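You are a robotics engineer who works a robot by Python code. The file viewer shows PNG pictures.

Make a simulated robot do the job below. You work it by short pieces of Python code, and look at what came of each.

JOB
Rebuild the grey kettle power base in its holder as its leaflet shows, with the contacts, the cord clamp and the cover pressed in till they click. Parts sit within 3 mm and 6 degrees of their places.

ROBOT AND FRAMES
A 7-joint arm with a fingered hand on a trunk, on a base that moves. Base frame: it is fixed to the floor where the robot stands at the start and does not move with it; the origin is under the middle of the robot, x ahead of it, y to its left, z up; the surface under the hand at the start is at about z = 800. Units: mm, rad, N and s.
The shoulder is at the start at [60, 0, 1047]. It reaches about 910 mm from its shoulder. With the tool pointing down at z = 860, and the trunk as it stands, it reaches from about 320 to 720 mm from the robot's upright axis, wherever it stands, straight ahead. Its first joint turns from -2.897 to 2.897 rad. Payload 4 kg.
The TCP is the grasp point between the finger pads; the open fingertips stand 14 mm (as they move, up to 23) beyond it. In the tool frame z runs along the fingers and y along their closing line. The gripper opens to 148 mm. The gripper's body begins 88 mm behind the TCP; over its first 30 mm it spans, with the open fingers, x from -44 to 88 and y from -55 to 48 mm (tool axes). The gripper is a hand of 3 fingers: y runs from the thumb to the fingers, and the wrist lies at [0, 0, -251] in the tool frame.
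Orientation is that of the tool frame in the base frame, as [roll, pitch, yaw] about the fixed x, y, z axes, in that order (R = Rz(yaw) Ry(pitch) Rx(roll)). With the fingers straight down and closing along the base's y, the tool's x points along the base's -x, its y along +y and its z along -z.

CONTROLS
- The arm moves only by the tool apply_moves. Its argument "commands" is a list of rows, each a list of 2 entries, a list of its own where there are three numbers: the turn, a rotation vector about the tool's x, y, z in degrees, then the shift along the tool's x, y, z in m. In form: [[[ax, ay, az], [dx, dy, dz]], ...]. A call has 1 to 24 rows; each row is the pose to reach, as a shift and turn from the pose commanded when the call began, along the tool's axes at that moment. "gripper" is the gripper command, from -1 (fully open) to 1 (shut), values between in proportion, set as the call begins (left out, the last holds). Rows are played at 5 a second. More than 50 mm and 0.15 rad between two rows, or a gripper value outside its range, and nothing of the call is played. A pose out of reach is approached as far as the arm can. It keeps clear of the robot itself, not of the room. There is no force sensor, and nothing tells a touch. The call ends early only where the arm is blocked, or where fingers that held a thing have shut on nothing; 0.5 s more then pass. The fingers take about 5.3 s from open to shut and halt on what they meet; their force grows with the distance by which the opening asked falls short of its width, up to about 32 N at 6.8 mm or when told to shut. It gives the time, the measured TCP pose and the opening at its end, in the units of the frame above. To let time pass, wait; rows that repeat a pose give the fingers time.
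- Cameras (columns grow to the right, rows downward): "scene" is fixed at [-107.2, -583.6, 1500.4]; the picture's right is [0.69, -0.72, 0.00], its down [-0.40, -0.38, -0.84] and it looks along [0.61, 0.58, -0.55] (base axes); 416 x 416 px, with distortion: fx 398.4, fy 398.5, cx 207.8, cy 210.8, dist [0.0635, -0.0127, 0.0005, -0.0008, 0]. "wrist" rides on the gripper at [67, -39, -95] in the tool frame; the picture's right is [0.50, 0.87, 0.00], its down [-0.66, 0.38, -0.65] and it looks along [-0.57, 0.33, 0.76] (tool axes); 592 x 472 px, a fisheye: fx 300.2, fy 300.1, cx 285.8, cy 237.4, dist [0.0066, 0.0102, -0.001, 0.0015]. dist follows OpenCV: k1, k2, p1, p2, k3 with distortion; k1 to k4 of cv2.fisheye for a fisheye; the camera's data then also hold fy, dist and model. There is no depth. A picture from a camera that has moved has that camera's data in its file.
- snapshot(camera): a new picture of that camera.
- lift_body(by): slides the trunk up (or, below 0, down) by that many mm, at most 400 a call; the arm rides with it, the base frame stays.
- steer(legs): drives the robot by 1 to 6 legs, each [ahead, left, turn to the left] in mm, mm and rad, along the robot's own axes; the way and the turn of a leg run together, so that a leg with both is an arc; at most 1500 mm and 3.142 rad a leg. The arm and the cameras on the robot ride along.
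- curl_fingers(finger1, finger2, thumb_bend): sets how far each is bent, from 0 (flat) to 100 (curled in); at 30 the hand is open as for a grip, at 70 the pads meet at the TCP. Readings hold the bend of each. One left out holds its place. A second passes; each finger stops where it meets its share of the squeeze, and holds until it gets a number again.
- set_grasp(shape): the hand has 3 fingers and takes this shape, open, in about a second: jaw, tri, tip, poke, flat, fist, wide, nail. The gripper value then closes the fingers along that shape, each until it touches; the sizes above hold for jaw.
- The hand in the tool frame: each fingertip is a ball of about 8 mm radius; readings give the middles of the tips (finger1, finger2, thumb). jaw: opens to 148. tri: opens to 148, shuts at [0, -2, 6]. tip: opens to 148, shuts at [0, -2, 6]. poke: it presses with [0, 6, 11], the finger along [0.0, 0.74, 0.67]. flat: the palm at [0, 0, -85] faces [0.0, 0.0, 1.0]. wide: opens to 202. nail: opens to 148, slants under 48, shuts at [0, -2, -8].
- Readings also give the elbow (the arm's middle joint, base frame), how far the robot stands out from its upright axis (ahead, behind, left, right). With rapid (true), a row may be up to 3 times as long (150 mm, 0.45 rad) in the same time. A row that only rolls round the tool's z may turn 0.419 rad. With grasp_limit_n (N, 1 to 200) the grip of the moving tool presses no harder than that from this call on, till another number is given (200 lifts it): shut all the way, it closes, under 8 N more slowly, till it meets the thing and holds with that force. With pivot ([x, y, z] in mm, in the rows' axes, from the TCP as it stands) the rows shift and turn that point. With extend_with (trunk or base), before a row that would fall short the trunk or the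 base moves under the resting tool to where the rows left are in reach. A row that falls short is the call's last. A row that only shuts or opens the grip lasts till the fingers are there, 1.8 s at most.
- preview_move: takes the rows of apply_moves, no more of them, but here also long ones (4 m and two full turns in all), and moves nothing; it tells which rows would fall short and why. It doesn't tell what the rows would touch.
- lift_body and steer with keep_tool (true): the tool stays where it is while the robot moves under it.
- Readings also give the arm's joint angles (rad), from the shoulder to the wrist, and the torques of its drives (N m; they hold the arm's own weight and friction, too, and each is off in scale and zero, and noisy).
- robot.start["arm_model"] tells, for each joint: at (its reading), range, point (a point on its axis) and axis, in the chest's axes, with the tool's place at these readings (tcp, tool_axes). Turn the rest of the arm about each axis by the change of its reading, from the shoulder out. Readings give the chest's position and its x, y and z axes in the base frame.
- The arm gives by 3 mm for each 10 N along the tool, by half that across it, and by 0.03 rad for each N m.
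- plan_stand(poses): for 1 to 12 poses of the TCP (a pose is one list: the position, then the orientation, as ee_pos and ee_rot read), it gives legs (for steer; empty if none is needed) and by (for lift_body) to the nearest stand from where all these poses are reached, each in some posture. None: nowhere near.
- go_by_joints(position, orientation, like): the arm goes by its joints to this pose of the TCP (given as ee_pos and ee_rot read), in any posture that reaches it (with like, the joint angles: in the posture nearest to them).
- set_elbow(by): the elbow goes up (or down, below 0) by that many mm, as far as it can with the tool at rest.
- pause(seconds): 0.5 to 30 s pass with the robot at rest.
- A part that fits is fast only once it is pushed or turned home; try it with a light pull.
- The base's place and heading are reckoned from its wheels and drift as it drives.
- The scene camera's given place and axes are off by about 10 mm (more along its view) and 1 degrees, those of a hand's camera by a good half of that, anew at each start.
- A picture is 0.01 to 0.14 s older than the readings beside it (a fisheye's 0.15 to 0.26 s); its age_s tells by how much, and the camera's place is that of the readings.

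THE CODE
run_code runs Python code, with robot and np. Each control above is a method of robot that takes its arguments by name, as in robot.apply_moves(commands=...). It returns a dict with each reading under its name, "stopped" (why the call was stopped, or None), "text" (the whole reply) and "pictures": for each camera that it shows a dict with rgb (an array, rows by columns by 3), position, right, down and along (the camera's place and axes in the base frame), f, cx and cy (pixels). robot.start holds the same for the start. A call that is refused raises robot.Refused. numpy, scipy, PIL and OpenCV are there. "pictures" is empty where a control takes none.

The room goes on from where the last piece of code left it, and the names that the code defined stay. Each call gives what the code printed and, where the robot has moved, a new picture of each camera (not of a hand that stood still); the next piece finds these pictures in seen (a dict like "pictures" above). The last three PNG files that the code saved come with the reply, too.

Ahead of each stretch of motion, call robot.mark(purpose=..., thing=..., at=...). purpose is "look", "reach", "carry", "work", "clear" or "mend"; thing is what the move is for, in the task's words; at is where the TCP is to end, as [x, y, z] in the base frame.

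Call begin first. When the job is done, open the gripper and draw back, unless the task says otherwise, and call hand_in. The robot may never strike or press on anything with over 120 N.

Request:
begin()

```text
The code runs in /workdir/runs/start0.
time_s: 0.0
ee_pos: [404.1, -95.8, 1147.7]
ee_rot: [3.142, 0.001, 3.141]
grip_width: 147.7
shape: jaw
bend: [30.0, 30.0, 30.0]
fingertips: [[71.3, 41.2, 6.3], [-71.0, 41.1, 5.8], [-0.2, -82.5, 6.4]]
joint angles: [0.201, -0.012, -0.07, 1.656, 0.0, 1.499, -1.843]
joint torques: [-0.41, -7.39, 0.47, -6.26, -0.05, 0.07, -0.05]
elbow: [91.4, -9.0, 1386.1]
trunk travel left (down, up): [-482.0, 108.0]
robot x, y, heading: [1.1, -0.6, 0.002]
stands out: [487.0, 285.0, 317.0, 261.0]
chest position: [-0.7, -1.1, 1047.6]
chest axes: [[1.0, 0.0, 0.0], [0.0, 1.0, 0.0], [0.0, 0.0, 1.0]]
at 0 s; pictures: scene, wrist
```

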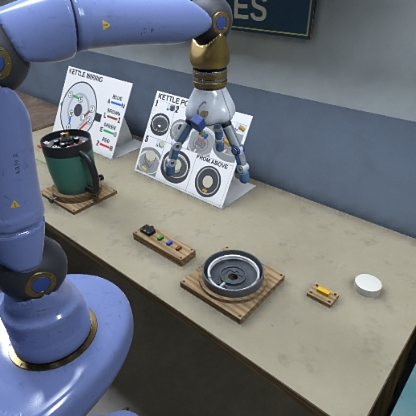

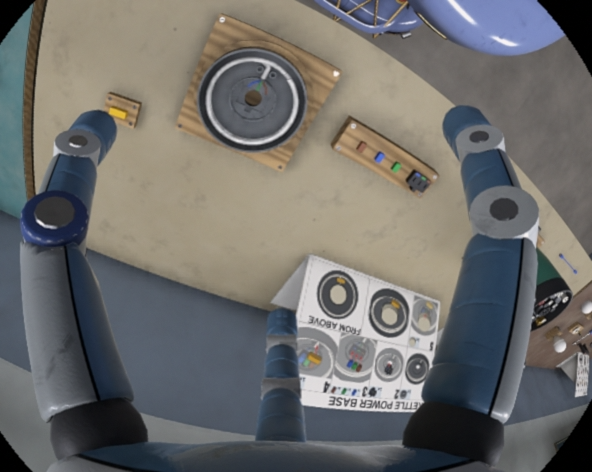

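```python
import cv2, numpy as np
from PIL import Image
print(robot.start.keys())
P=robot.start['pictures']
for k,v in P.items():
    print(k,{a:b for a,b in v.items() if a!='rgb'})
print(robot.start['arm_model'])
def crop(img,x0,y0,x1,y1,s,name,rot=False):
    c=img[y0:y1,x0:x1]
    c=cv2.resize(c,None,fx=s,fy=s,interpolation=cv2.INTER_CUBIC)
    if rot: c=c[::-1,::-1]
    Image.fromarray(np.ascontiguousarray(c)).save(name)
crop(P['wrist']['rgb'],270,240,460,420,6,'a.png',True)
crop(P['scene']['rgb'],50,55,270,215,5,'b.png')
crop(P['wrist']['rgb'],90,0,450,210,4,'c.png')
```

```text
dict_keys(['stopped', 'text', 'time_s', 'ee_pos', 'ee_rot', 'grip_width', 'shape', 'bend', 'fingertips', 'joint angles', 'joint torques', 'elbow', 'trunk travel left (down, up)', 'robot x, y, heading', 'stands out', 'chest position', 'chest axes', 'pictures', 'arm_model'])
scene {'position': array([-107.2, -583.6, 1500.4]), 'right': array([ 0.6901, -0.7237,  0.    ]), 'down': array([-0.3957, -0.3772, -0.8373]), 'along': array([ 0.606 ,  0.5778, -0.5467]), 'f': 398.4, 'cx': 207.8, 'cy': 210.8, 'fy': 398.5, 'dist': array([ 0.0635, -0.0127,  0.0005, -0.0008,  0.    ]), 'model': 'radial', 'age_s': 0.025}
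wrist {'position': array([ 336.6, -134.7, 1241.1]), 'right': array([-5.001e-01,  8.659e-01,  2.000e-04]), 'down': array([0.6543, 0.3777, 0.6551]), 'along': array([ 0.5672,  0.3278, -0.7555]), 'f': 300.2, 'cx': 285.8, 'cy': 237.4, 'fy': 300.1, 'dist': array([ 0.0066,  0.0102, -0.001 ,  0.0015]), 'model': 'fisheye', 'age_s': 0.172}
{'at': [0.20124, -0.01309, -0.07051, 1.65544, -0.0007, 1.49906, -1.84272], 'range': [[-2.86234, 2.86234], [-1.46608, 2.05949], [-2.56563, 2.56563], [0.03491, 2.56563], [-2.86234, 2.86234], [-2.00713, 2.00713], [-3.00197, 3.00197]], 'point': [[60.0, 0.0, -161.7], [60.0, 0.0, 0.2], [58.7, 0.2, 101.2], [90.8, -9.0, 337.2], [192.8, -37.4, 366.2], [404.1, -96.3, 350.5], [404.1, -96.3, 280.5]], 'axis': [[0.0, 0.0, -1.0], [0.1999, 0.9798, 0.0], [-0.0128, 0.0026, 0.9999], [0.2685, 0.9633, 0.001], [0.9608, -0.2678, -0.0716], [0.2685, 0.9633, 0.0002], [0.0001, 0.0002, -1.0]], 'slides': [False, False, False, False, False, False, False], 'tcp': [404.1, -96.3, 99.8], 'tool_axes': [[-1.0, -0.0002, -0.0001], [-0.0002, 1.0, 0.0002], [0.0001, 0.0002, -1.0]]}
at 0 s; pictures: a.png, b.png, c.png
```

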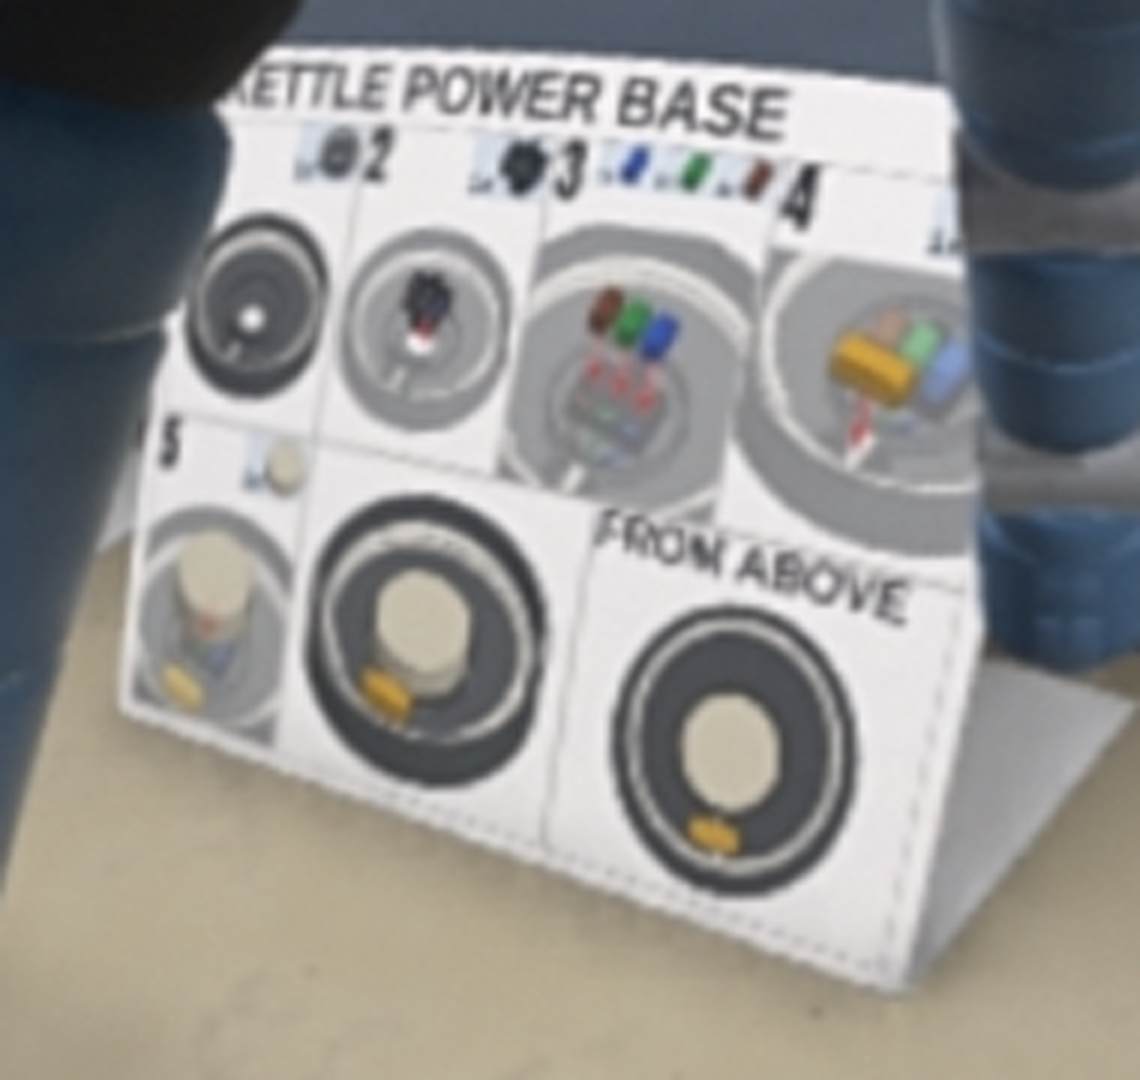

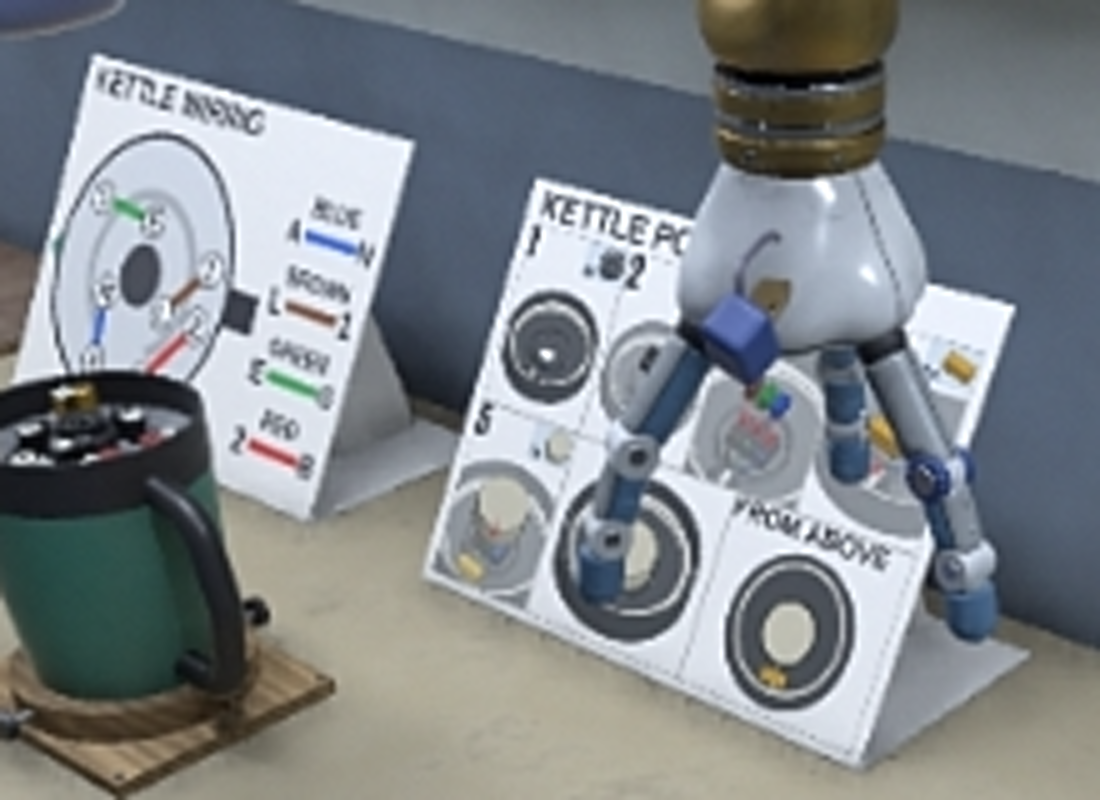

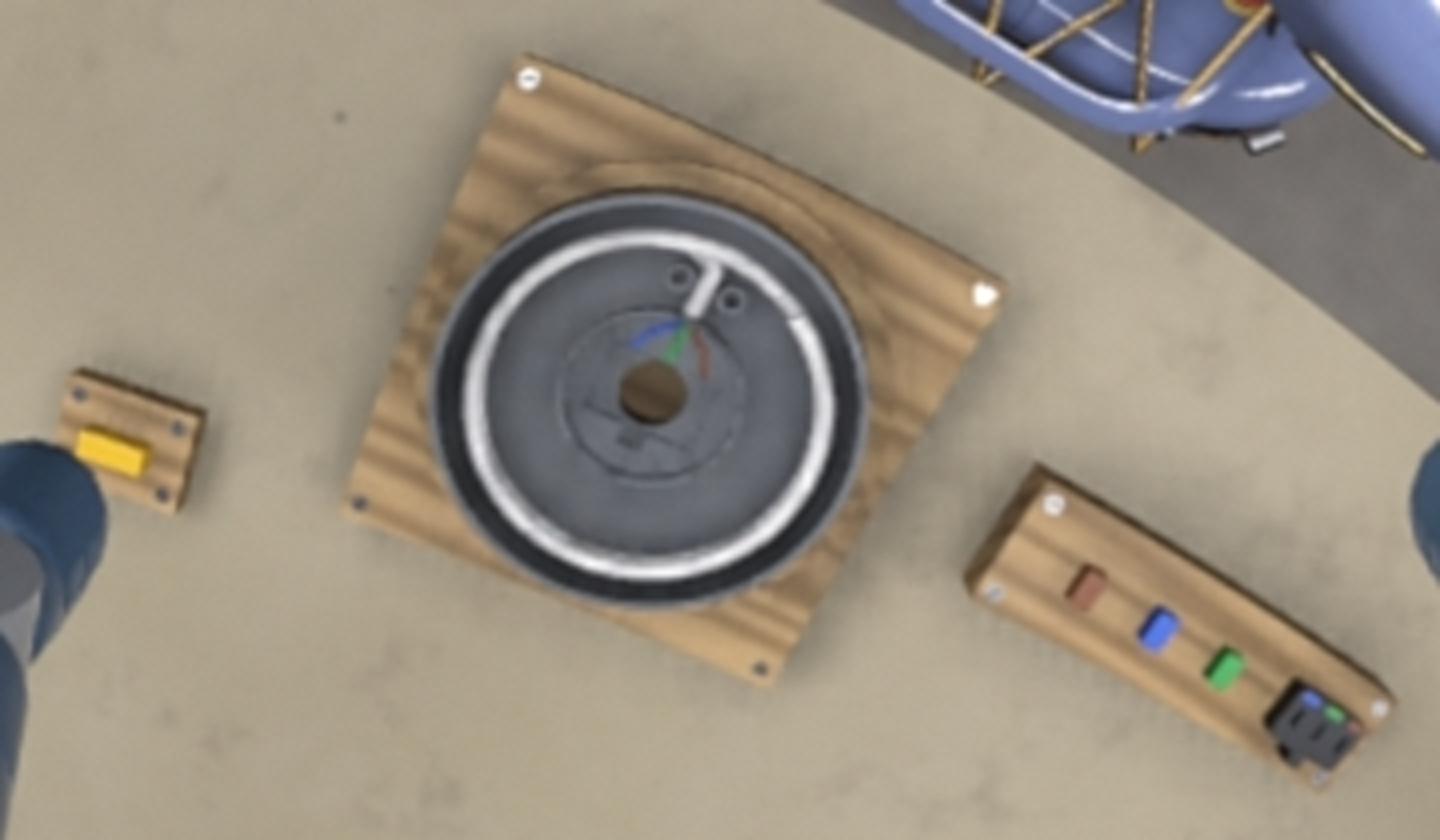

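```python
from scipy.spatial.transform import Rotation as Rot
from scipy.optimize import least_squares
def camR(c): 
    M=np.stack([c['right'],c['down'],c['along']],1).astype(float)
    u,s,vt=np.linalg.svd(M); return u@vt
def camK(c): return np.array([[c['f'],0,c['cx']],[0,c['fy'],c['cy']],[0,0,1.]])
def proj(c,X):
    X=np.asarray(X,float); sh=X.shape[:-1]
    Y=(X.reshape(-1,3)-c['position'])@camR(c)
    d=c['dist']
    if c['model']=='fisheye':
        r=np.hypot(Y[:,0],Y[:,1])+1e-12; th=np.arctan2(r,Y[:,2])
        td=th*(1+d[0]*th**2+d[1]*th**4+d[2]*th**6+d[3]*th**8)
        x=td*Y[:,0]/r; y=td*Y[:,1]/r
    else:
        a=Y[:,0]/Y[:,2]; b=Y[:,1]/Y[:,2]; r2=a*a+b*b
        k=1+d[0]*r2+d[1]*r2**2+d[4]*r2**3
        x=a*k+2*d[2]*a*b+d[3]*(r2+2*a*a); y=b*k+d[2]*(r2+2*b*b)+2*d[3]*a*b
    return np.stack([c['f']*x+c['cx'],c['fy']*y+c['cy']],1).reshape(sh+(2,))
def ray(c,uv):
    uv=np.asarray(uv,float).reshape(-1,1,2)
    if c['model']=='fisheye':
        n=cv2.fisheye.undistortPoints(uv,camK(c),np.asarray(c['dist'],float)).reshape(-1,2)
    else:
        n=cv2.undistortPoints(uv,camK(c),np.asarray(c['dist'],float)).reshape(-1,2)
    v=np.c_[n,np.ones(len(n))]@camR(c).T
    return v/np.linalg.norm(v,axis=1,keepdims=True)
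def onz(c,uv,z):
    v=ray(c,uv); t=(z-c['position'][2])/v[:,2]
    return np.squeeze(c['position']+v*t[:,None])
def tri(obs):
    A=np.zeros((3,3));b=np.zeros(3)
    for c,uv in obs:
        v=ray(c,uv)[0]; M=np.eye(3)-np.outer(v,v); A+=M; b+=M@c['position']
    X=np.linalg.solve(A,b)
    return X,[np.round(proj(c,X)-uv,1) for c,uv in obs]
def ortho(c,cx,cy,z,half,s,name=None,grid=10,img=None):
    # top view: up = +x, left = +y
    n=int(2*half*s)
    u=(np.arange(n)+0.5)/s-half
    Yg,Xg=np.meshgrid(cy-u,cx-u)
    uv=proj(c,np.stack([Xg,Yg,np.full_like(Xg,z)],-1)).astype(np.float32)
    o=cv2.remap(c['rgb'] if img is None else img,uv[...,0],uv[...,1],cv2.INTER_CUBIC)
    o=np.ascontiguousarray(o)
    if grid:
        for x in np.arange(np.ceil((cx-half)/grid)*grid,cx+half,grid):
            r=int((cx-x+half)*s); cv2.line(o,(0,r),(12,r),(255,255,0),1); cv2.putText(o,'%d'%x,(14,r+4),0,0.4,(255,255,0),1)
            for y in np.arange(np.ceil((cy-half)/grid)*grid,cy+half,grid):
                q=int((cy-y+half)*s); cv2.circle(o,(q,r),1,(255,255,0),-1)
        for y in np.arange(np.ceil((cy-half)/grid)*grid,cy+half,grid):
            q=int((cy-y+half)*s); cv2.line(o,(q,0),(q,12),(255,255,0),1); cv2.putText(o,'%d'%y,(q-14,24),0,0.4,(255,255,0),1)
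    if name: Image.fromarray(o).save(name)
    return o
def snap(cam,n=1):
    rs=[robot.snapshot(camera=cam) for i in range(n)]
    c=dict(rs[-1]['pictures'][cam]); 
    c['rgb']=np.clip(np.mean([r['pictures'][cam]['rgb'].astype(float) for r in rs],0)+.5,0,255).astype(np.uint8)
    c['rs']=rs
    return c
W0=snap('wrist',4); S0=snap('scene',4)
print(W0['rs'][0]['text'])
print([r['pictures']['wrist']['position'] for r in W0['rs']])
print(np.abs(W0['rs'][0]['pictures']['wrist']['rgb'].astype(int)-W0['rs'][1]['pictures']['wrist']['rgb']).mean())
crop(S0['rgb'],120,210,300,330,8,'a.png')
crop(S0['rgb'],295,260,395,320,10,'b.png')
ortho(W0,400,-150,820,280,2,'c.png',50)
```

```text
taken
[array([ 336.6, -134.7, 1241.1]), array([ 336.6, -134.7, 1241.1]), array([ 336.6, -134.7, 1241.1]), array([ 336.6, -134.7, 1241.1])]
3.022167029317453
at 0 s; pictures: a.png, b.png, c.png
```

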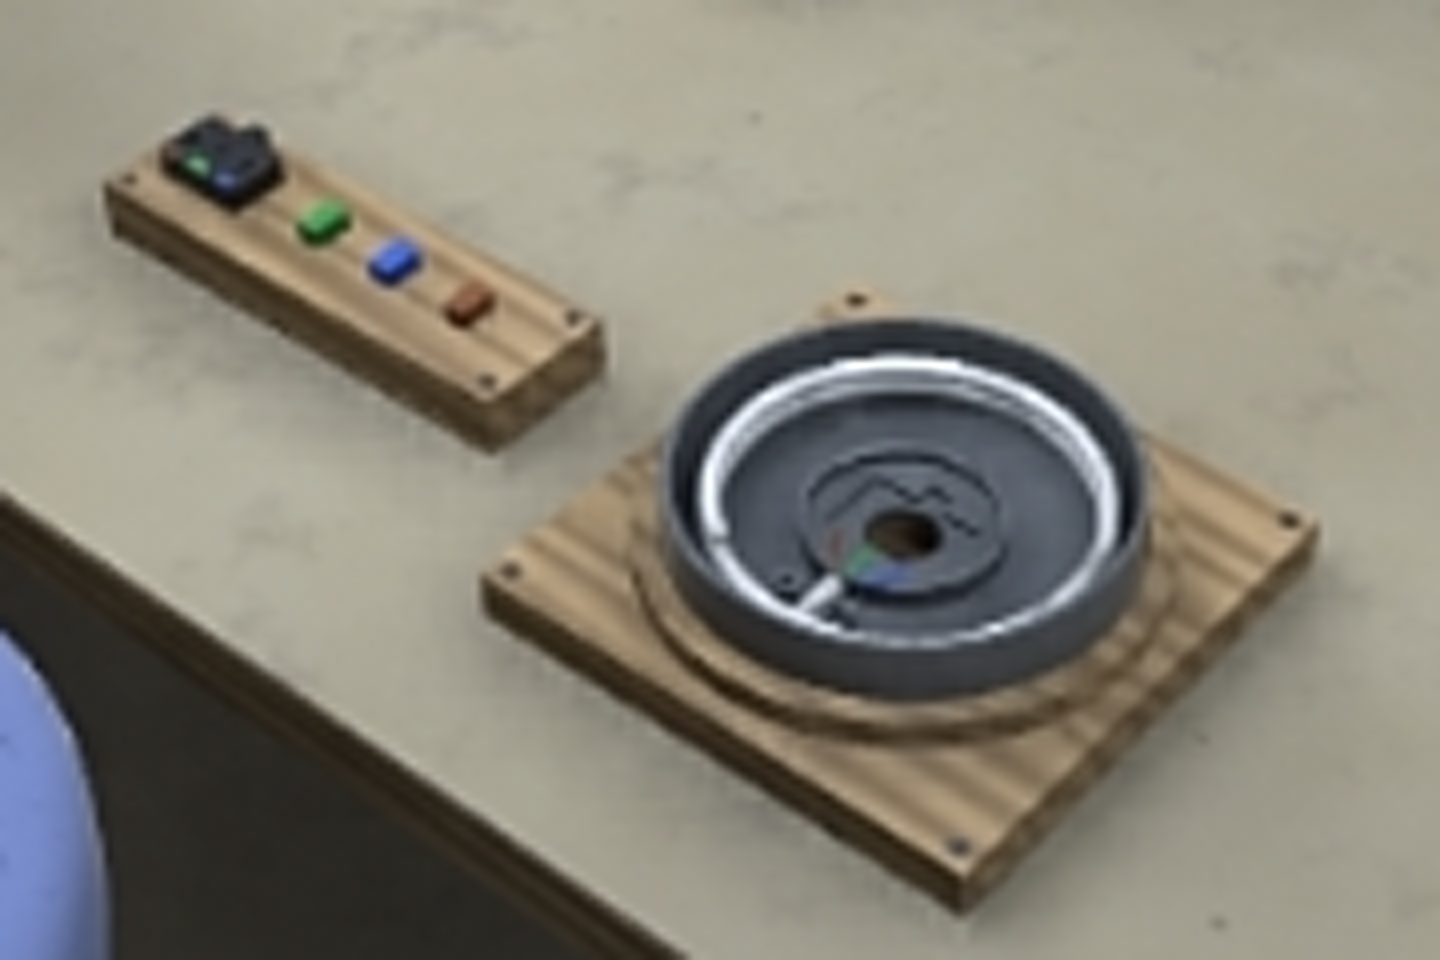

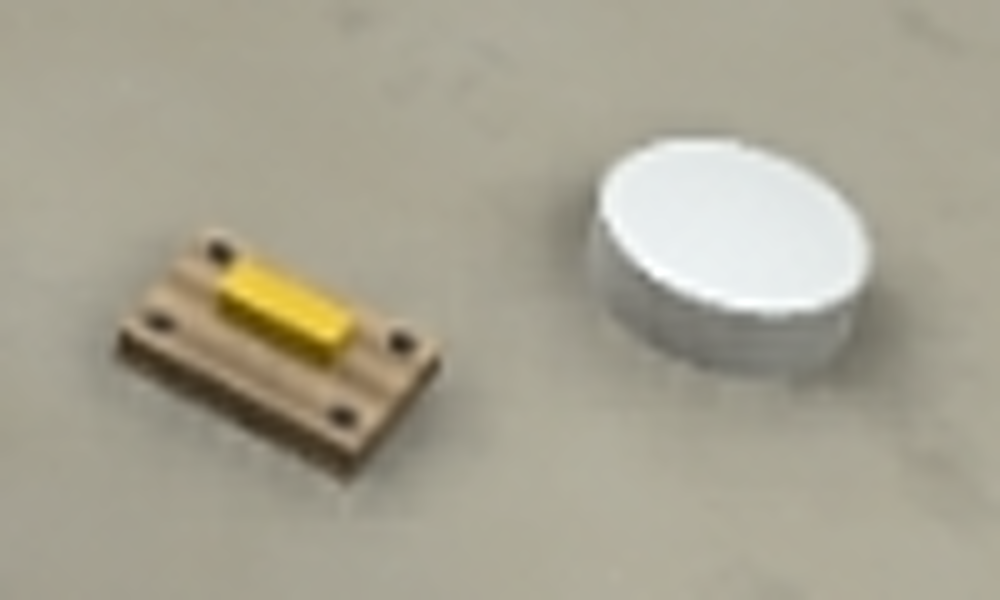

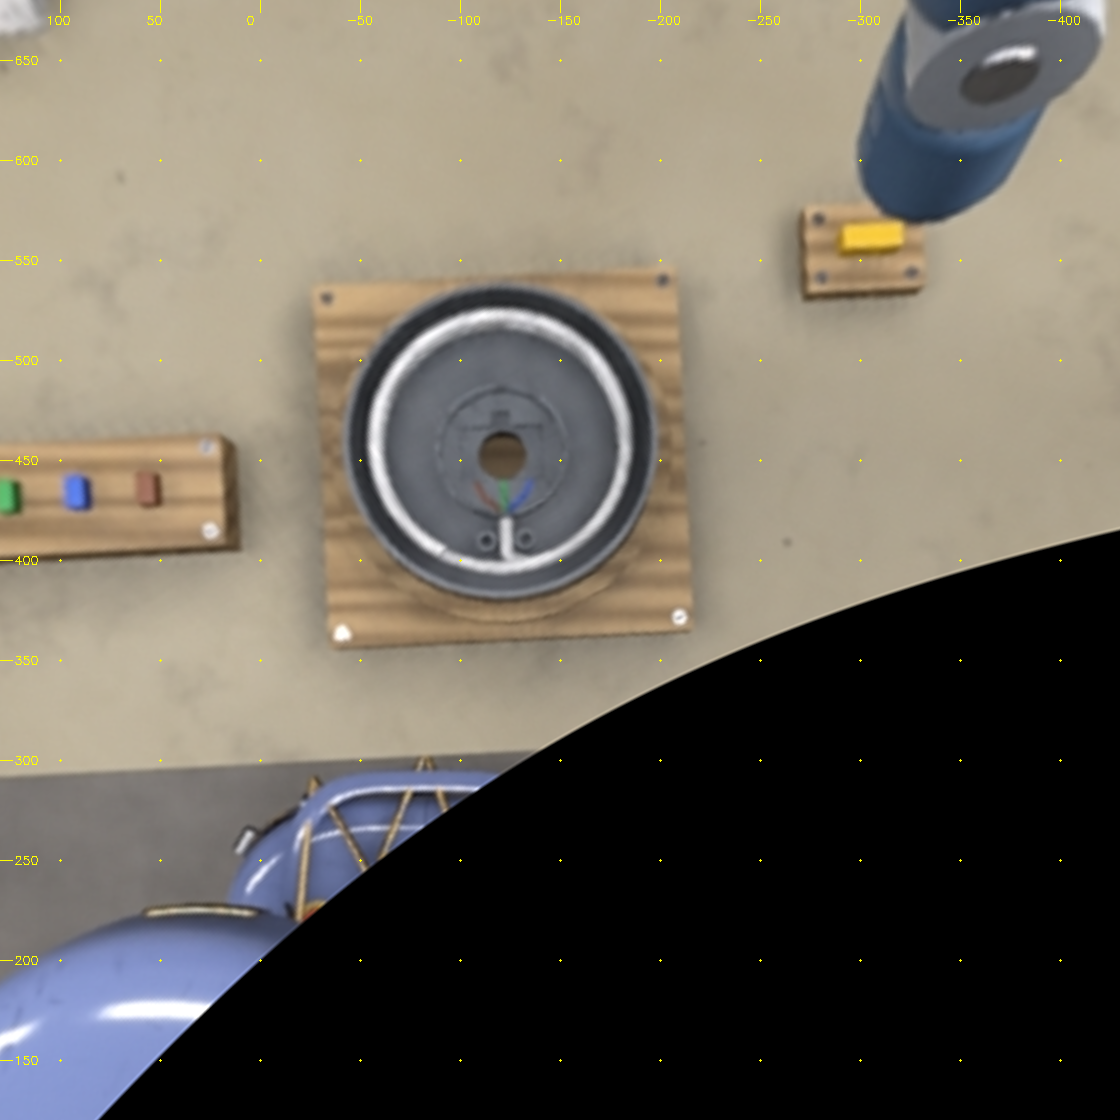

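```python
def src(u,x0,y0,s): return np.array([x0+(u[0]+.5)/s-.5,y0+(u[1]+.5)/s-.5])
sS=lambda *u: src(u,120,210,8); sW=lambda *u: src(u,90,0,4); sS2=lambda *u: src(u,295,260,10)
pairs={'h_nl':(sS(510,571),sW(984,294)),'h_nr':(sS(960,846),sW(528,78)),'h_fr':(sS(1289,520),sW(358,503)),'h_fl':(sS(855,300),sW(761,668)),
't_nl':(sS(126,178),sW(1379,708)),'t_nr':(sS(487,382),sW(1053,503)),'t_fr':(sS(574,317),sW(993,593)),
'green':(sS(325,215),sW(1227,668)),'blue':(sS(395,256),sW(1161,629)),'brown':(sS(469,298),sW(1089,588)),
'c_nl':(sS2(160,322),sW(177,428)),'c_nr':(sS2(342,414),sW(79,393)),'c_fl':(sS2(220,252),sW(162,495)),'clamp':(sS2(287,303),sW(112,452)),
'hole':(sS(900,535),sW(652,391)),'bgreen':(sS(198,165),sW(1334,714))}
for k,(a,b) in pairs.items():
    X,e=tri([(S0,a),(W0,b)]); print(k,X.round(1),e)
crop(W0['rgb'],290,320,440,412,9,'a.png',True)
ortho(W0,435,110,830,70,7,'b.png',10)
ortho(W0,450,-120,820,70,7,'c.png',10)
```

```text
h_nl [364.5 -47.4 835.3] [array([-1.5, -0.2]), array([-2.8,  0.3])]
h_nr [ 374.8 -211.9  832. ] [array([-2.6,  0.5]), array([-4.3,  1.7])]
h_fr [ 539.8 -203.9  834.1] [array([-2.6,  1.3]), array([-3.9,  2.7])]
h_fl [524.8 -41.9 841.7] [array([-2. ,  0.4]), array([-3.4,  1.3])]
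t_nl [401.  177.8 847.8] [array([0., 0.]), array([0., 0.])]
t_nr [411.5  11.8 846.2] [array([-1.3, -0.2]), array([-2.4,  0.2])]
t_fr [450.8  12.6 849. ] [array([-1.3, -0.1]), array([-2.4,  0.3])]
green [422.6  99.9 861.2] [array([-0.7, -0.3]), array([-1.4, -0.2])]
blue [425.4  69.2 858.7] [array([-1. , -0.3]), array([-1.8, -0.1])]
brown [428.2  37.5 856.7] [array([-1.2, -0.2]), array([-2.3,  0.1])]
c_nl [ 545.6 -284.   826.2] [array([-2.8,  1.7]), array([-4. ,  3.2])]
c_nr [ 548.4 -329.   825.8] [array([-3.,  2.]), array([-4.1,  3.5])]
c_fl [ 575.1 -282.1  826.3] [array([-2.8,  1.9]), array([-3.9,  3.4])]
clamp [ 562.7 -305.3  833.8] [array([-3.1,  2.1]), array([-4.2,  3.6])]
hole [ 450.3 -125.7  840.3] [array([-2.2,  0.4]), array([-3.7,  1.5])]
bgreen [412.1 151.9 860.9] [array([-0.3, -0.1]), array([-0.5, -0.1])]
at 0 s; pictures: a.png, b.png, c.png
```

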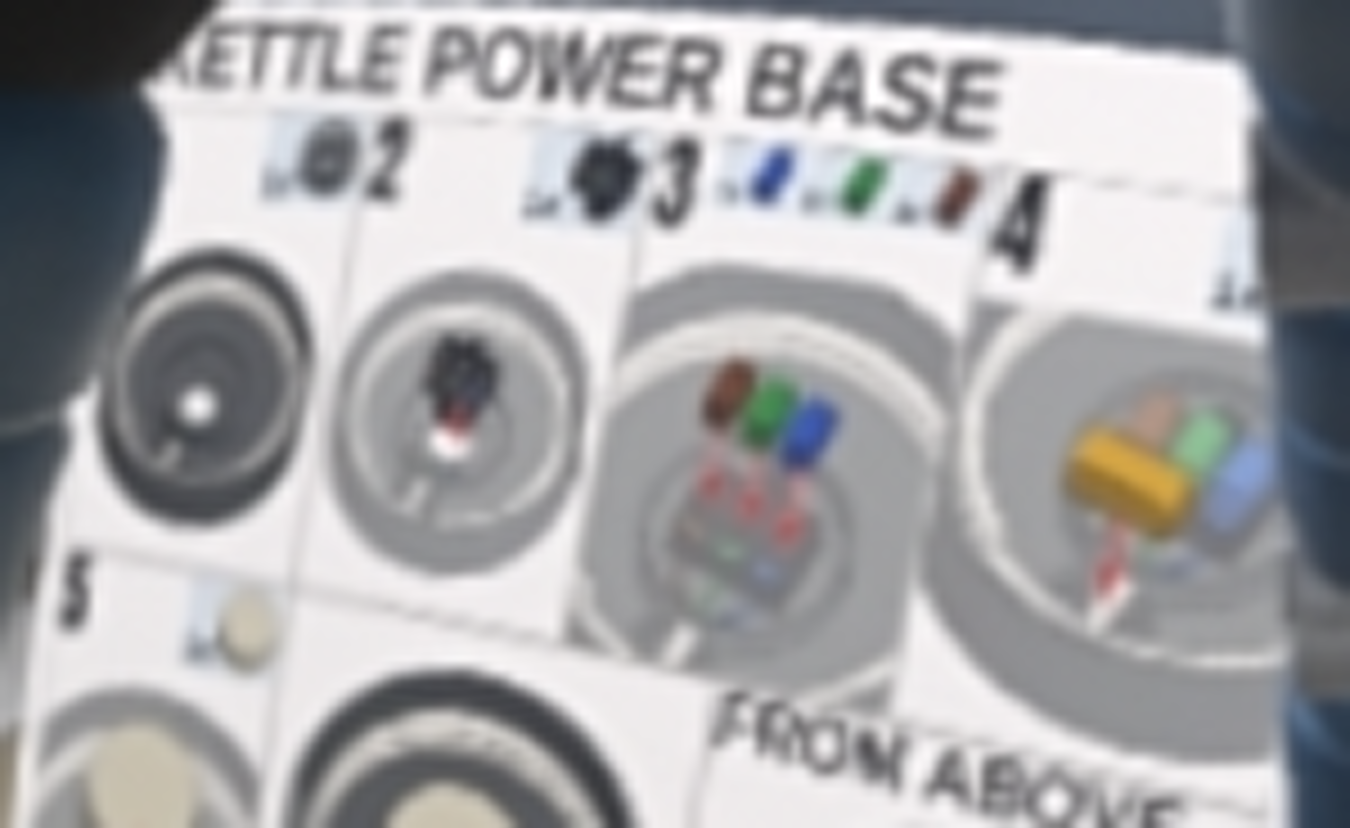

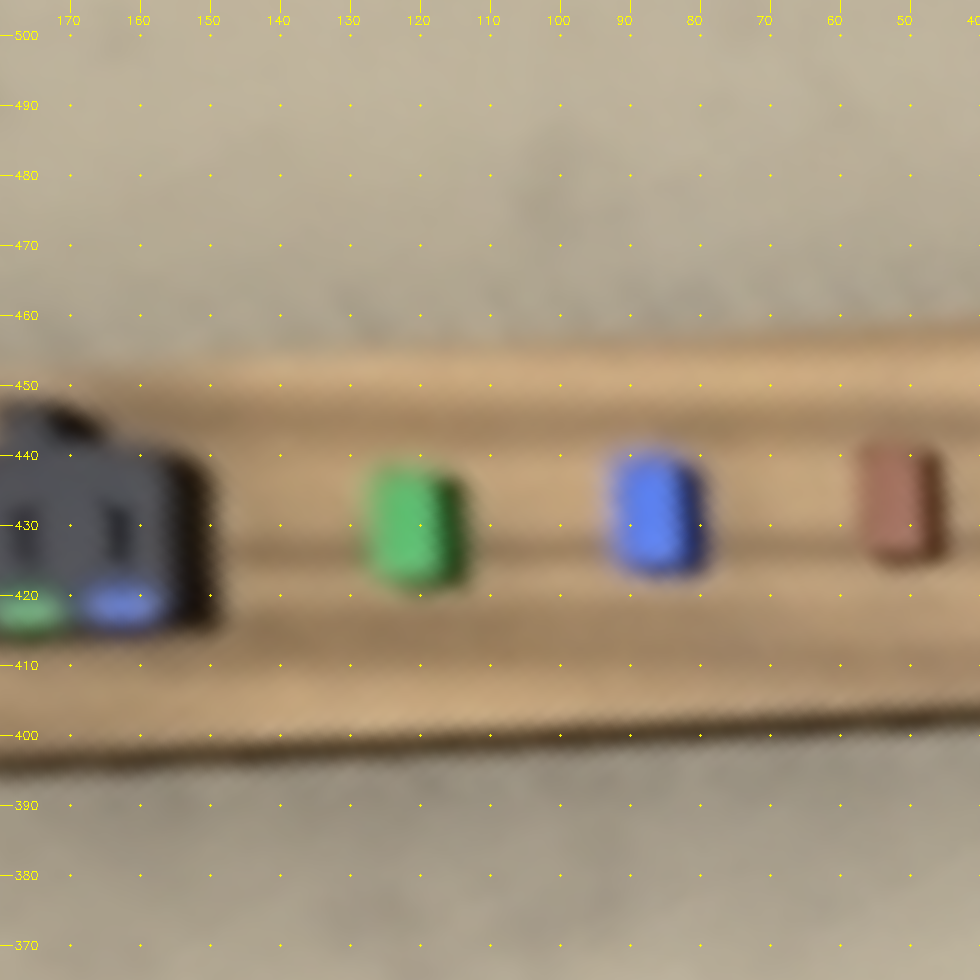

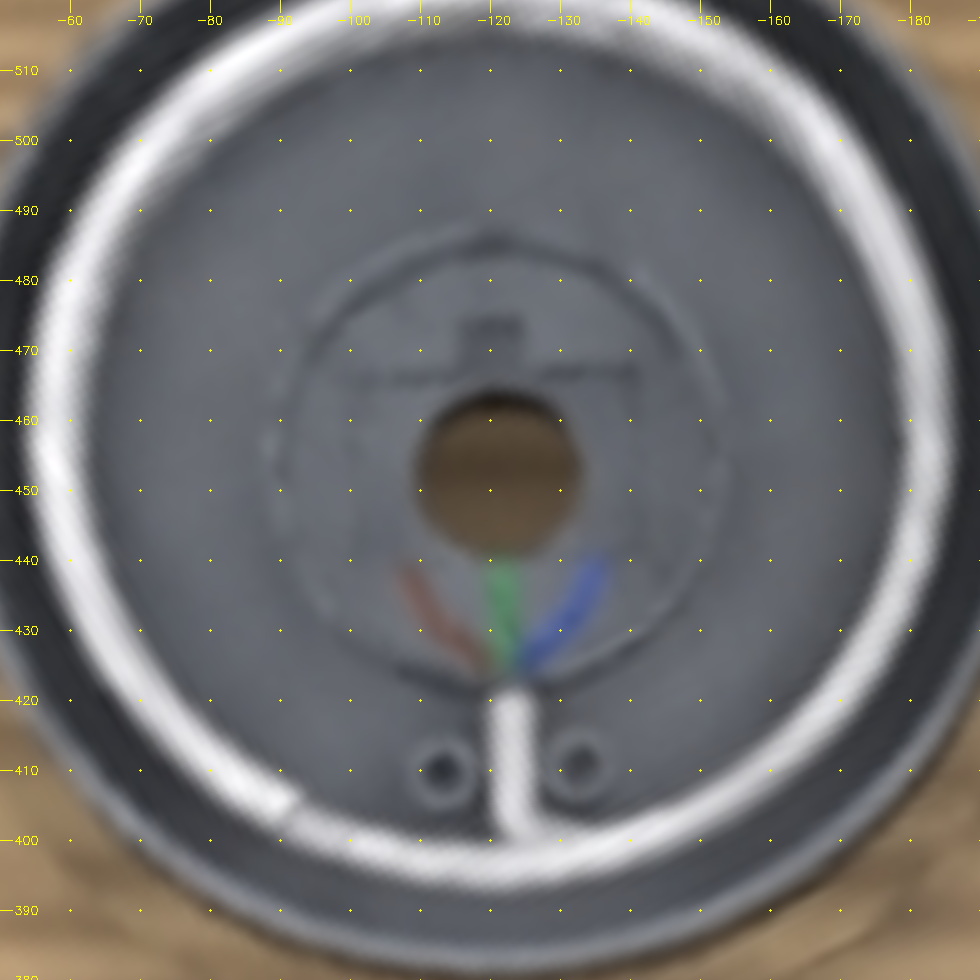

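```python
from scipy.spatial.transform import Slerp
def RY(yawdeg): return Rot.from_euler('xyz',[np.pi,0,np.radians(yawdeg)])
cmd={'p':np.array(robot.start['ee_pos'],float),'R':RY(180)}
LOG=[]
def gv(w): return float(np.clip(1-2*w/148.,-1,1))
def show(r):
    print('t',r['time_s'],'pos',r['ee_pos'],'cmd',cmd['p'].round(1),'rot',np.degrees(r['ee_rot']).round(2),'w',r['grip_width'],'bend',r['bend'],'stopped',r['stopped'])
    print('   tips',r['fingertips'],'tq',r['joint torques'])
def rows_for(poses):
    R0=cmd['R'];p0=cmd['p']
    return [[np.degrees((R0.inv()*R).as_rotvec()).tolist(),(R0.inv().apply(np.asarray(p,float)-p0)/1000).tolist()] for p,R in poses]
def play(poses,**kw):
    r=robot.apply_moves(commands=rows_for(poses),**kw)
    cmd['p']=np.array(poses[-1][0],float);cmd['R']=poses[-1][1]
    LOG.append((dict(cmd),r)); show(r)
    if r['stopped']: print(r['text'])
    return r
def path(pts,R=None,step=25,astep=8,n=None,ease=True):
    # smooth bezier through control points
    P=np.array([cmd['p']]+[list(p) for p in pts],float); R=cmd['R'] if R is None else R
    t=np.linspace(0,1,400); Q=np.repeat(P[None],400,0)
    while Q.shape[1]>1: Q=Q[:,:-1]*(1-t)[:,None,None]+Q[:,1:]*t[:,None,None]
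    Q=Q[:,0]; s=np.r_[0,np.cumsum(np.linalg.norm(np.diff(Q,axis=0),axis=1))]+t*1e-6
    ang=np.degrees((cmd['R'].inv()*R).magnitude())
    if n is None: n=int(min(24,max(1,np.ceil(max(s[-1]/step,ang/astep)))))
    u=np.arange(1,n+1)/n
    if ease and n>3: u=0.5*u+0.5*(3*u**2-2*u**3)
    sl=Slerp([0,1],Rot.concatenate([cmd['R'],R]))
    return [(np.array([np.interp(a*s[-1],s,Q[:,k]) for k in range(3)]),sl(min(a,1))) for a in u]
V={}
def view(name,r,n=4):
    c=snap('wrist',n); c.pop('rs'); c['r']={k:v for k,v in r.items() if k!='pictures'}; c['cmd']=dict(cmd); V[name]=c; return c
W0['r']=robot.start; W0['cmd']=dict(cmd); V['0']=W0
print(onz(S0,[[72,190],[100,180]],830), onz(S0,[[135,170],[222,208]],810))
robot.mark(purpose='reach',thing='coupler block',at=[420,160,935])
r=play(path([[415,0,1020]],RY(140),step=25,astep=6),gripper=gv(110))
view('1',r)
r=play(path([[420,90,960],[420,160,935]],RY(92.5),step=25,astep=6),gripper=gv(66))
view('2',r)
crop(V['1']['rgb'],0,0,592,472,2,'a.png');crop(V['2']['rgb'],0,0,592,472,2,'b.png')
```

```text
[[416.52146233 538.16426739 830.        ]
 [519.33666645 530.67876937 830.        ]] [[672.25346943 536.3997195  810.        ]
 [701.34919544 124.49591979 810.        ]]
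t 1.9 pos [414.3, -0.4, 1018.5] cmd [ 415.    0. 1020.] rot [-1.7979e+02 -6.0000e-02  1.3986e+02] w 107.2 bend [40.0, 40.0, 41.0] stopped None
   tips [[54.6, 31.5, 6.4], [-53.2, 31.2, 6.5], [-0.2, -63.4, 6.4]] tq [-0.28, -8.23, 0.45, -6.02, 0.04, 0.04, -0.07]
t 4.0 pos [421.0, 158.6, 934.7] cmd [420. 160. 935.] rot [-1.7991e+02  1.1000e-01  9.2590e+01] w 65.8 bend [52.0, 52.0, 52.0] stopped None
   tips [[35.1, 19.7, 7.0], [-35.5, 19.6, 5.8], [0.3, -41.6, 6.6]] tq [-0.05, -10.56, 0.98, -5.16, 0.07, -0.01, -0.07]
at 4 s; pictures: scene, wrist, a.png, b.png
```

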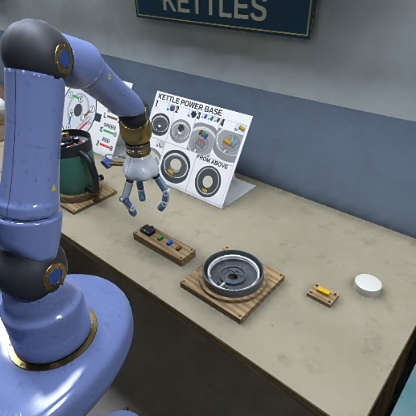

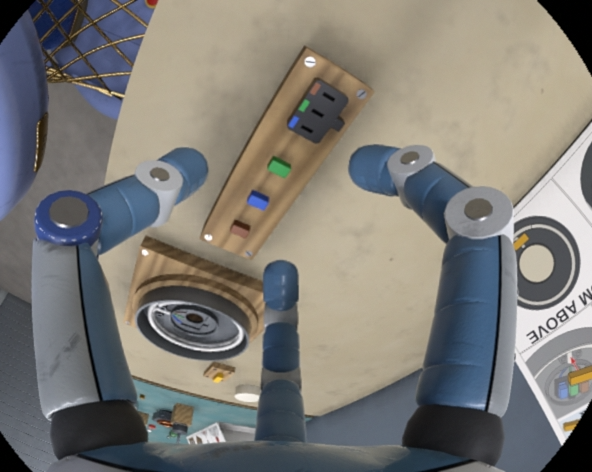

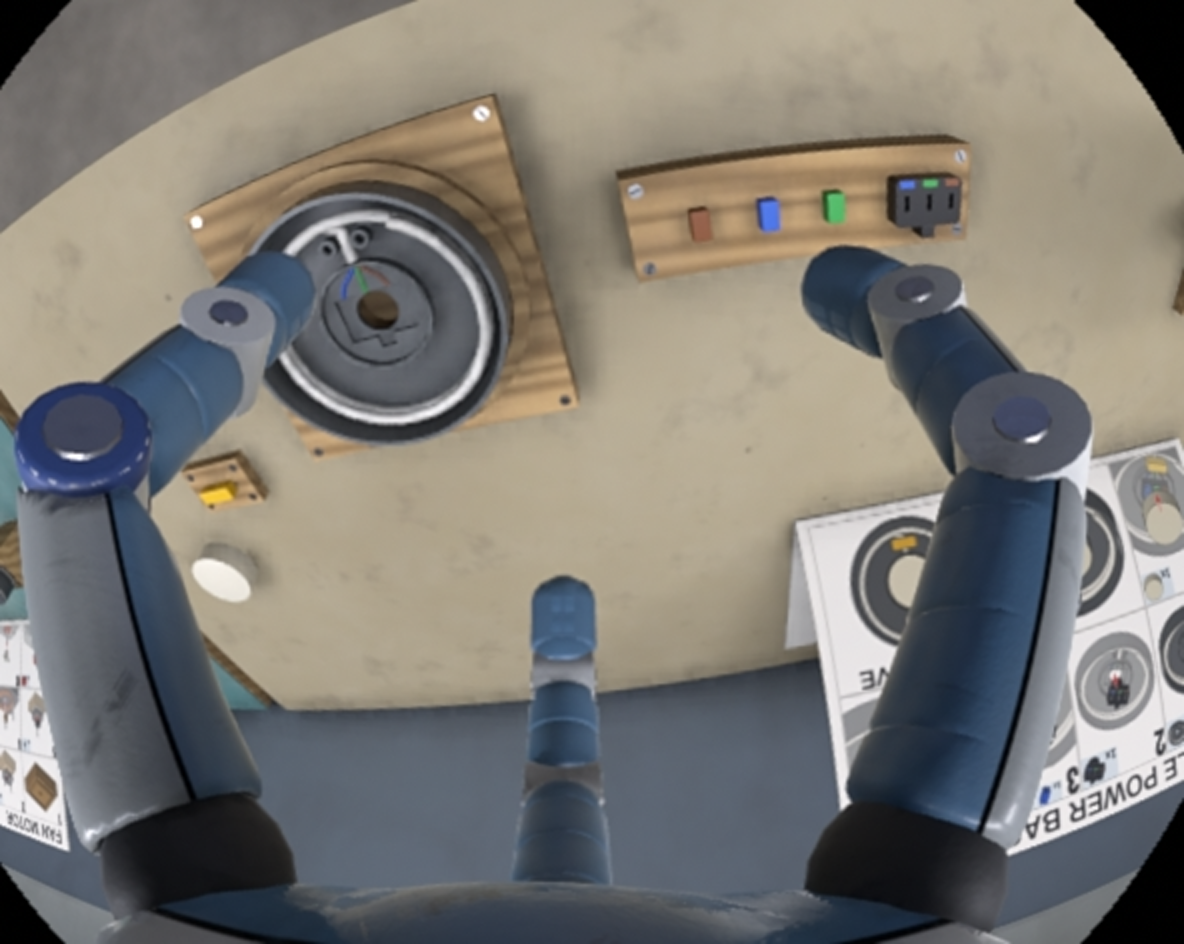

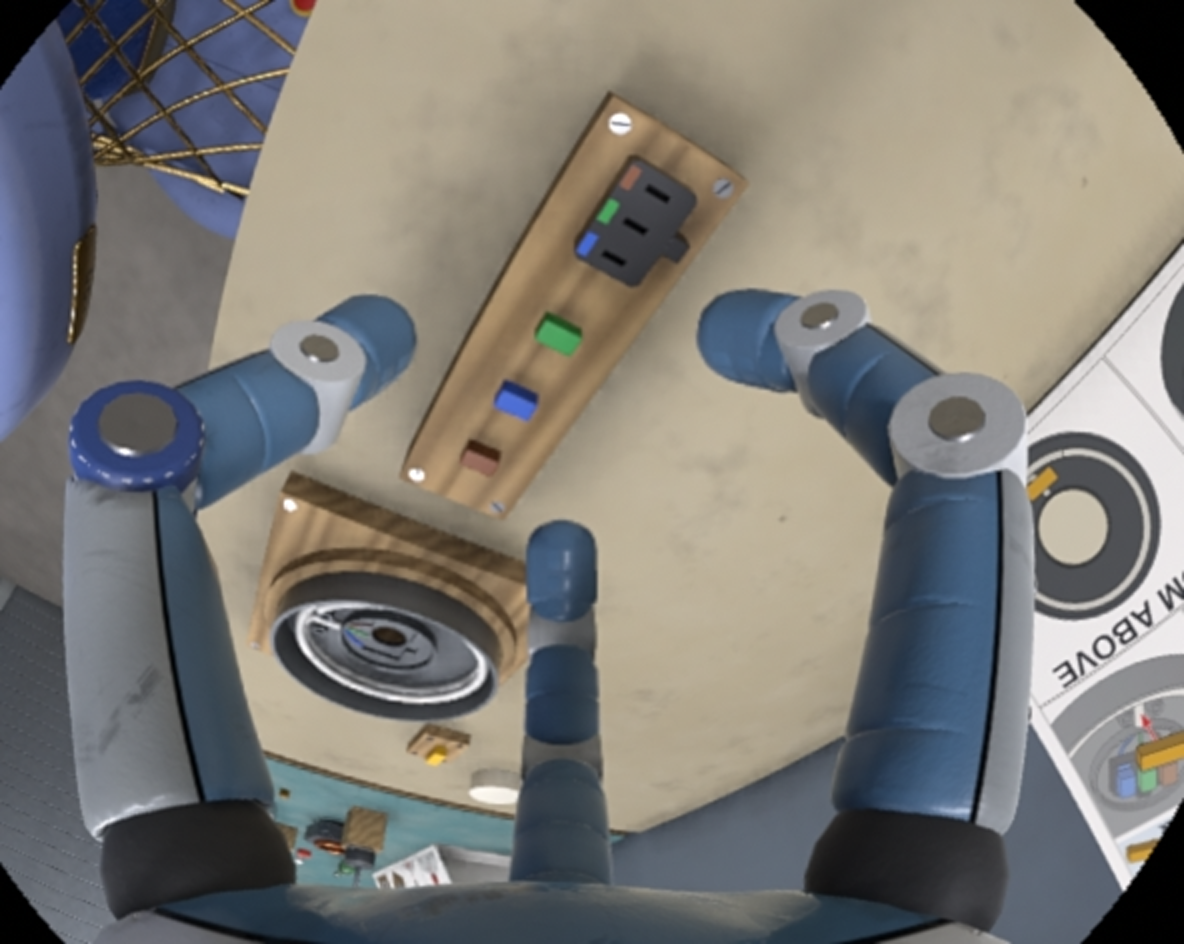

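```python
s2=lambda *u: src(u,0,0,2)
OBS={}
def add(v,d):
    for k,u in d.items(): OBS[(v,k)]=np.array(u,float)
add('0',{k:pairs[k][1] for k in ['h_nl','h_nr','h_fr','h_fl','t_nl','t_nr','t_fr','c_nl','c_fl','hole']})
add('0',{'t_fl':sW(1320,777),'boss_l':sW(731,299),'boss_r':sW(679,277),'sp1':proj(W0,[591,70,820]),'sp2':sW(339,117)})
add('1',{'h_nl':s2(481,113),'h_nr':s2(196,221),'h_fl':s2(565,400),'h_fr':s2(318,452),'t_nr':s2(636,191),'t_fr':s2(650,269),'t_nl':s2(961,156),'t_fl':s2(957,229),'hole':s2(377,309),'boss_l':s2(360,239),'boss_r':s2(328,247),'sp1':s2(748,451),'sp2':s2(168,297),'c_nl':s2(233,466),'c_fl':s2(252,496),'sl_brown':s2(951,200),'sl_green':s2(929,202),'sl_blue':s2(907,204)})
add('2',{'t_nl':s2(620,123),'t_fl':s2(723,187),'t_nr':s2(416,474),'t_fr':s2(497,507),'h_nl':s2(290,505),'hole':s2(389,636),'sp1':s2(783,518),'sl_brown':s2(657,193),'sl_green':s2(635,225),'sl_blue':s2(613,259)})
def toolpose(r): return np.array(r['ee_pos'],float),Rot.from_euler('xyz',r['ee_rot'])
for k,c in V.items():
    p,R=toolpose(c['r']); print(k,R.inv().apply(c['position']-p).round(2),(R.inv().as_matrix()@camR(c)).T.round(4).tolist())
Tc0=np.mean([toolpose(c['r'])[1].inv().apply(c['position']-toolpose(c['r'])[0]) for c in V.values()],0)
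Rc0=Rot.concatenate([toolpose(c['r'])[1].inv()*Rot.from_matrix(camR(c)) for c in V.values()]).mean()
def mkcam(c,p,R):
    d=dict(c); M=R.as_matrix(); d['position']=p; d['right'],d['down'],d['along']=M[:,0],M[:,1],M[:,2]; return d
PTS={}; CAL={'t':np.zeros(3),'r':np.zeros(3)}; C={}; SIG={}
LEVEL=[['h_nl','h_nr','h_fl','h_fr'],['t_nl','t_nr','t_fl','t_fr'],['c_nl','c_fl','c_nr','c_fr'],['boss_l','boss_r'],['sl_brown','sl_green','sl_blue']]
TOBS=[] # (uv, point in tool frame, sigma)
def rawtool(c):
    R=Rot.from_matrix(camR(c))*Rc0.inv(); return c['position']-R.apply(Tc0),R
def BA(verbose=True,sp=0.5,sr=0.002):
    vs=sorted({v for v,k in OBS}); ks=sorted({k for v,k in OBS if sum((w,k) in OBS for w in vs)>1})
    for k in ks:
        if k not in PTS: PTS[k]=tri([(C.get(v,V[v]),OBS[(v,k)]) for v in vs if (v,k) in OBS])[0]
    x0=np.r_[CAL['t'],CAL['r'],np.zeros(6*len(vs)),np.concatenate([PTS[k] for k in ks])]
    raw={v:rawtool(V[v]) for v in vs}
    idx={v:[i for i,k in enumerate(ks) if (v,k) in OBS] for v in vs}
    uv={v:np.array([OBS[(v,ks[i])] for i in idx[v]]) for v in vs}
    sg={v:np.array([SIG.get((v,ks[i]),0.3) for i in idx[v]])[:,None] for v in vs}
    def cams(x):
        out={}
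        for i,v in enumerate(vs):
            d=x[6+6*i:12+6*i]; p=raw[v][0]+d[:3]; R=Rot.from_rotvec(d[3:]/1000)*raw[v][1]
            out[v]=mkcam(V[v],p+R.apply(Tc0+x[:3]),R*Rc0*Rot.from_rotvec(x[3:6]/1000)); out[v]['tp']=p; out[v]['tR']=R
        return out
    def f(x):
        cs=cams(x); X=x[6+6*len(vs):].reshape(-1,3)
        res=[x[:3]/5,x[3:6]/10]
        for i,v in enumerate(vs):
            d=x[6+6*i:12+6*i]; res+=[d[:3]/sp,d[3:]/1000/sr]
            e=((proj(cs[v],X[idx[v]])-uv[v])/sg[v]).ravel(); res.append(e/(1+(e/3)**2)**.25)
        for L in LEVEL:
            z=np.array([X[ks.index(k),2] for k in L if k in ks])
            if len(z)>1: res.append((z-z.mean())/0.1)
        ct=mkcam(V['0'],Tc0+x[:3],Rc0*Rot.from_rotvec(x[3:6]/1000))
        for u,Xt,s in TOBS: res.append((proj(ct,Xt)-u)/s)
        return np.concatenate(res)
    o=least_squares(f,x0); x=o.x
    sd=np.sqrt(np.diag(np.linalg.inv(o.jac.T@o.jac)))
    CAL['t'],CAL['r']=x[:3],x[3:6]; C.update(cams(x))
    for i,k in enumerate(ks): PTS[k]=x[6+6*len(vs)+3*i:][:3]
    print('cost',round(o.cost,1),'n',len(o.fun)-len(x),'cal',x[:6].round(2),'sd',sd[:6].round(2))
    if verbose:
        for i,v in enumerate(vs): print(v,x[6+6*i:12+6*i].round(2),'tp-cmd',(C[v]['tp']-V[v]['cmd']['p']).round(2),'rms',np.sqrt(np.mean((proj(C[v],np.array([PTS[ks[j]] for j in idx[v]]))-uv[v])**2)).round(2))
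        for i,k in enumerate(ks): print(k,PTS[k].round(2),sd[6+6*len(vs)+3*i:][:3].round(2))
BA()
def patches(items,half=8,s=10,name='a.png',cols=8):
    ims=[]
    for v,k in items:
        X=PTS[k]; o=ortho(C[v],X[0],X[1],X[2],half,s,None,0)
        n=o.shape[0]
        cv2.drawMarker(o,(n//2,n//2),(255,0,0),cv2.MARKER_CROSS,8,1)
        if (v,k) in OBS:
            Y=onz(C[v],OBS[(v,k)],X[2]); cv2.drawMarker(o,(int(n/2-(Y[1]-X[1])*s),int(n/2-(Y[0]-X[0])*s)),(0,255,0),cv2.MARKER_TILTED_CROSS,8,1)
        cv2.putText(o,v+' '+k,(2,12),0,0.45,(255,255,0),1); ims.append(o)
    while len(ims)%cols: ims.append(np.zeros_like(ims[0]))
    Image.fromarray(np.vstack([np.hstack(ims[i:i+cols]) for i in range(0,len(ims),cols)])).save(name)
patches([o for o in sorted(OBS,key=lambda a:(a[1],a[0])) if o[1] in PTS])
crop(V['2']['rgb'],220,60,380,250,6,'b.png')
crop(V['2']['rgb'],500,300,592,440,8,'c.png',True)
```

```text
0 [ 67.38 -38.98 -93.45] [[0.5006, 0.8657, -0.0011], [-0.6547, 0.3779, -0.6546], [-0.5663, 0.3284, 0.756]]
1 [ 66.17 -38.01 -95.1 ] [[0.4993, 0.8665, -0.0006], [-0.6566, 0.3779, -0.6528], [-0.5654, 0.3263, 0.7576]]
2 [ 69.14 -38.96 -93.68] [[0.4981, 0.8671, -0.0018], [-0.6555, 0.3752, -0.6554], [-0.5676, 0.3276, 0.7553]]
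cost 16.5 n 47 cal [ -1.75   2.86  -0.07 -14.01   4.3    1.76] sd [1.87 2.09 4.99 3.03 5.28 6.03]
0 [-0.07  0.03  0.21  0.9  -0.24 -1.88] tp-cmd [ 0.1  -0.18 -0.38] rms 0.17
1 [ 0.09 -0.05 -0.52 -0.36  1.53 -0.51] tp-cmd [ 0.67 -0.89 -1.16] rms 0.18
2 [-0.02  0.02  0.31 -1.04 -0.79  2.43] tp-cmd [ 0.63  0.03 -0.27] rms 0.13
boss_l [ 414.32 -106.37  828.16] [1.63 1.45 5.28]
boss_r [ 414.53 -125.09  828.14] [1.72 1.48 5.28]
c_fl [ 581.36 -275.06  811.78] [2.73 1.6  5.4 ]
c_nl [ 551.16 -276.08  811.76] [2.71 1.61 5.4 ]
h_fl [539.13 -24.32 818.08] [1.06 0.84 5.23]
h_fr [ 547.69 -194.87  818.08] [2.01 1.23 5.23]
h_nl [369.25 -32.72 818.07] [1.51 1.66 5.23]
h_nr [ 377.32 -202.48  818.08] [2.26 1.85 5.23]
hole [ 457.53 -113.76  821.92] [1.57 1.27 5.28]
sl_blue [434.49 169.39 835.58] [1.53 1.48 5.19]
sl_brown [432.9  196.68 835.56] [1.68 1.58 5.19]
sl_green [433.61 183.36 835.54] [1.61 1.53 5.19]
sp1 [612.62  89.99 800.61] [1.06 0.99 5.32]
sp2 [ 418.24 -261.81  800.06] [2.6  1.91 5.44]
t_fl [453.34 210.33 824.13] [1.7  1.56 5.21]
t_fr [462.25  33.91 824.15] [1.05 1.08 5.21]
t_nl [411.57 208.27 824.15] [1.81 1.73 5.21]
t_nr [419.92  32.15 824.13] [1.21 1.33 5.21]
at 4 s; pictures: a.png, b.png, c.png
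```

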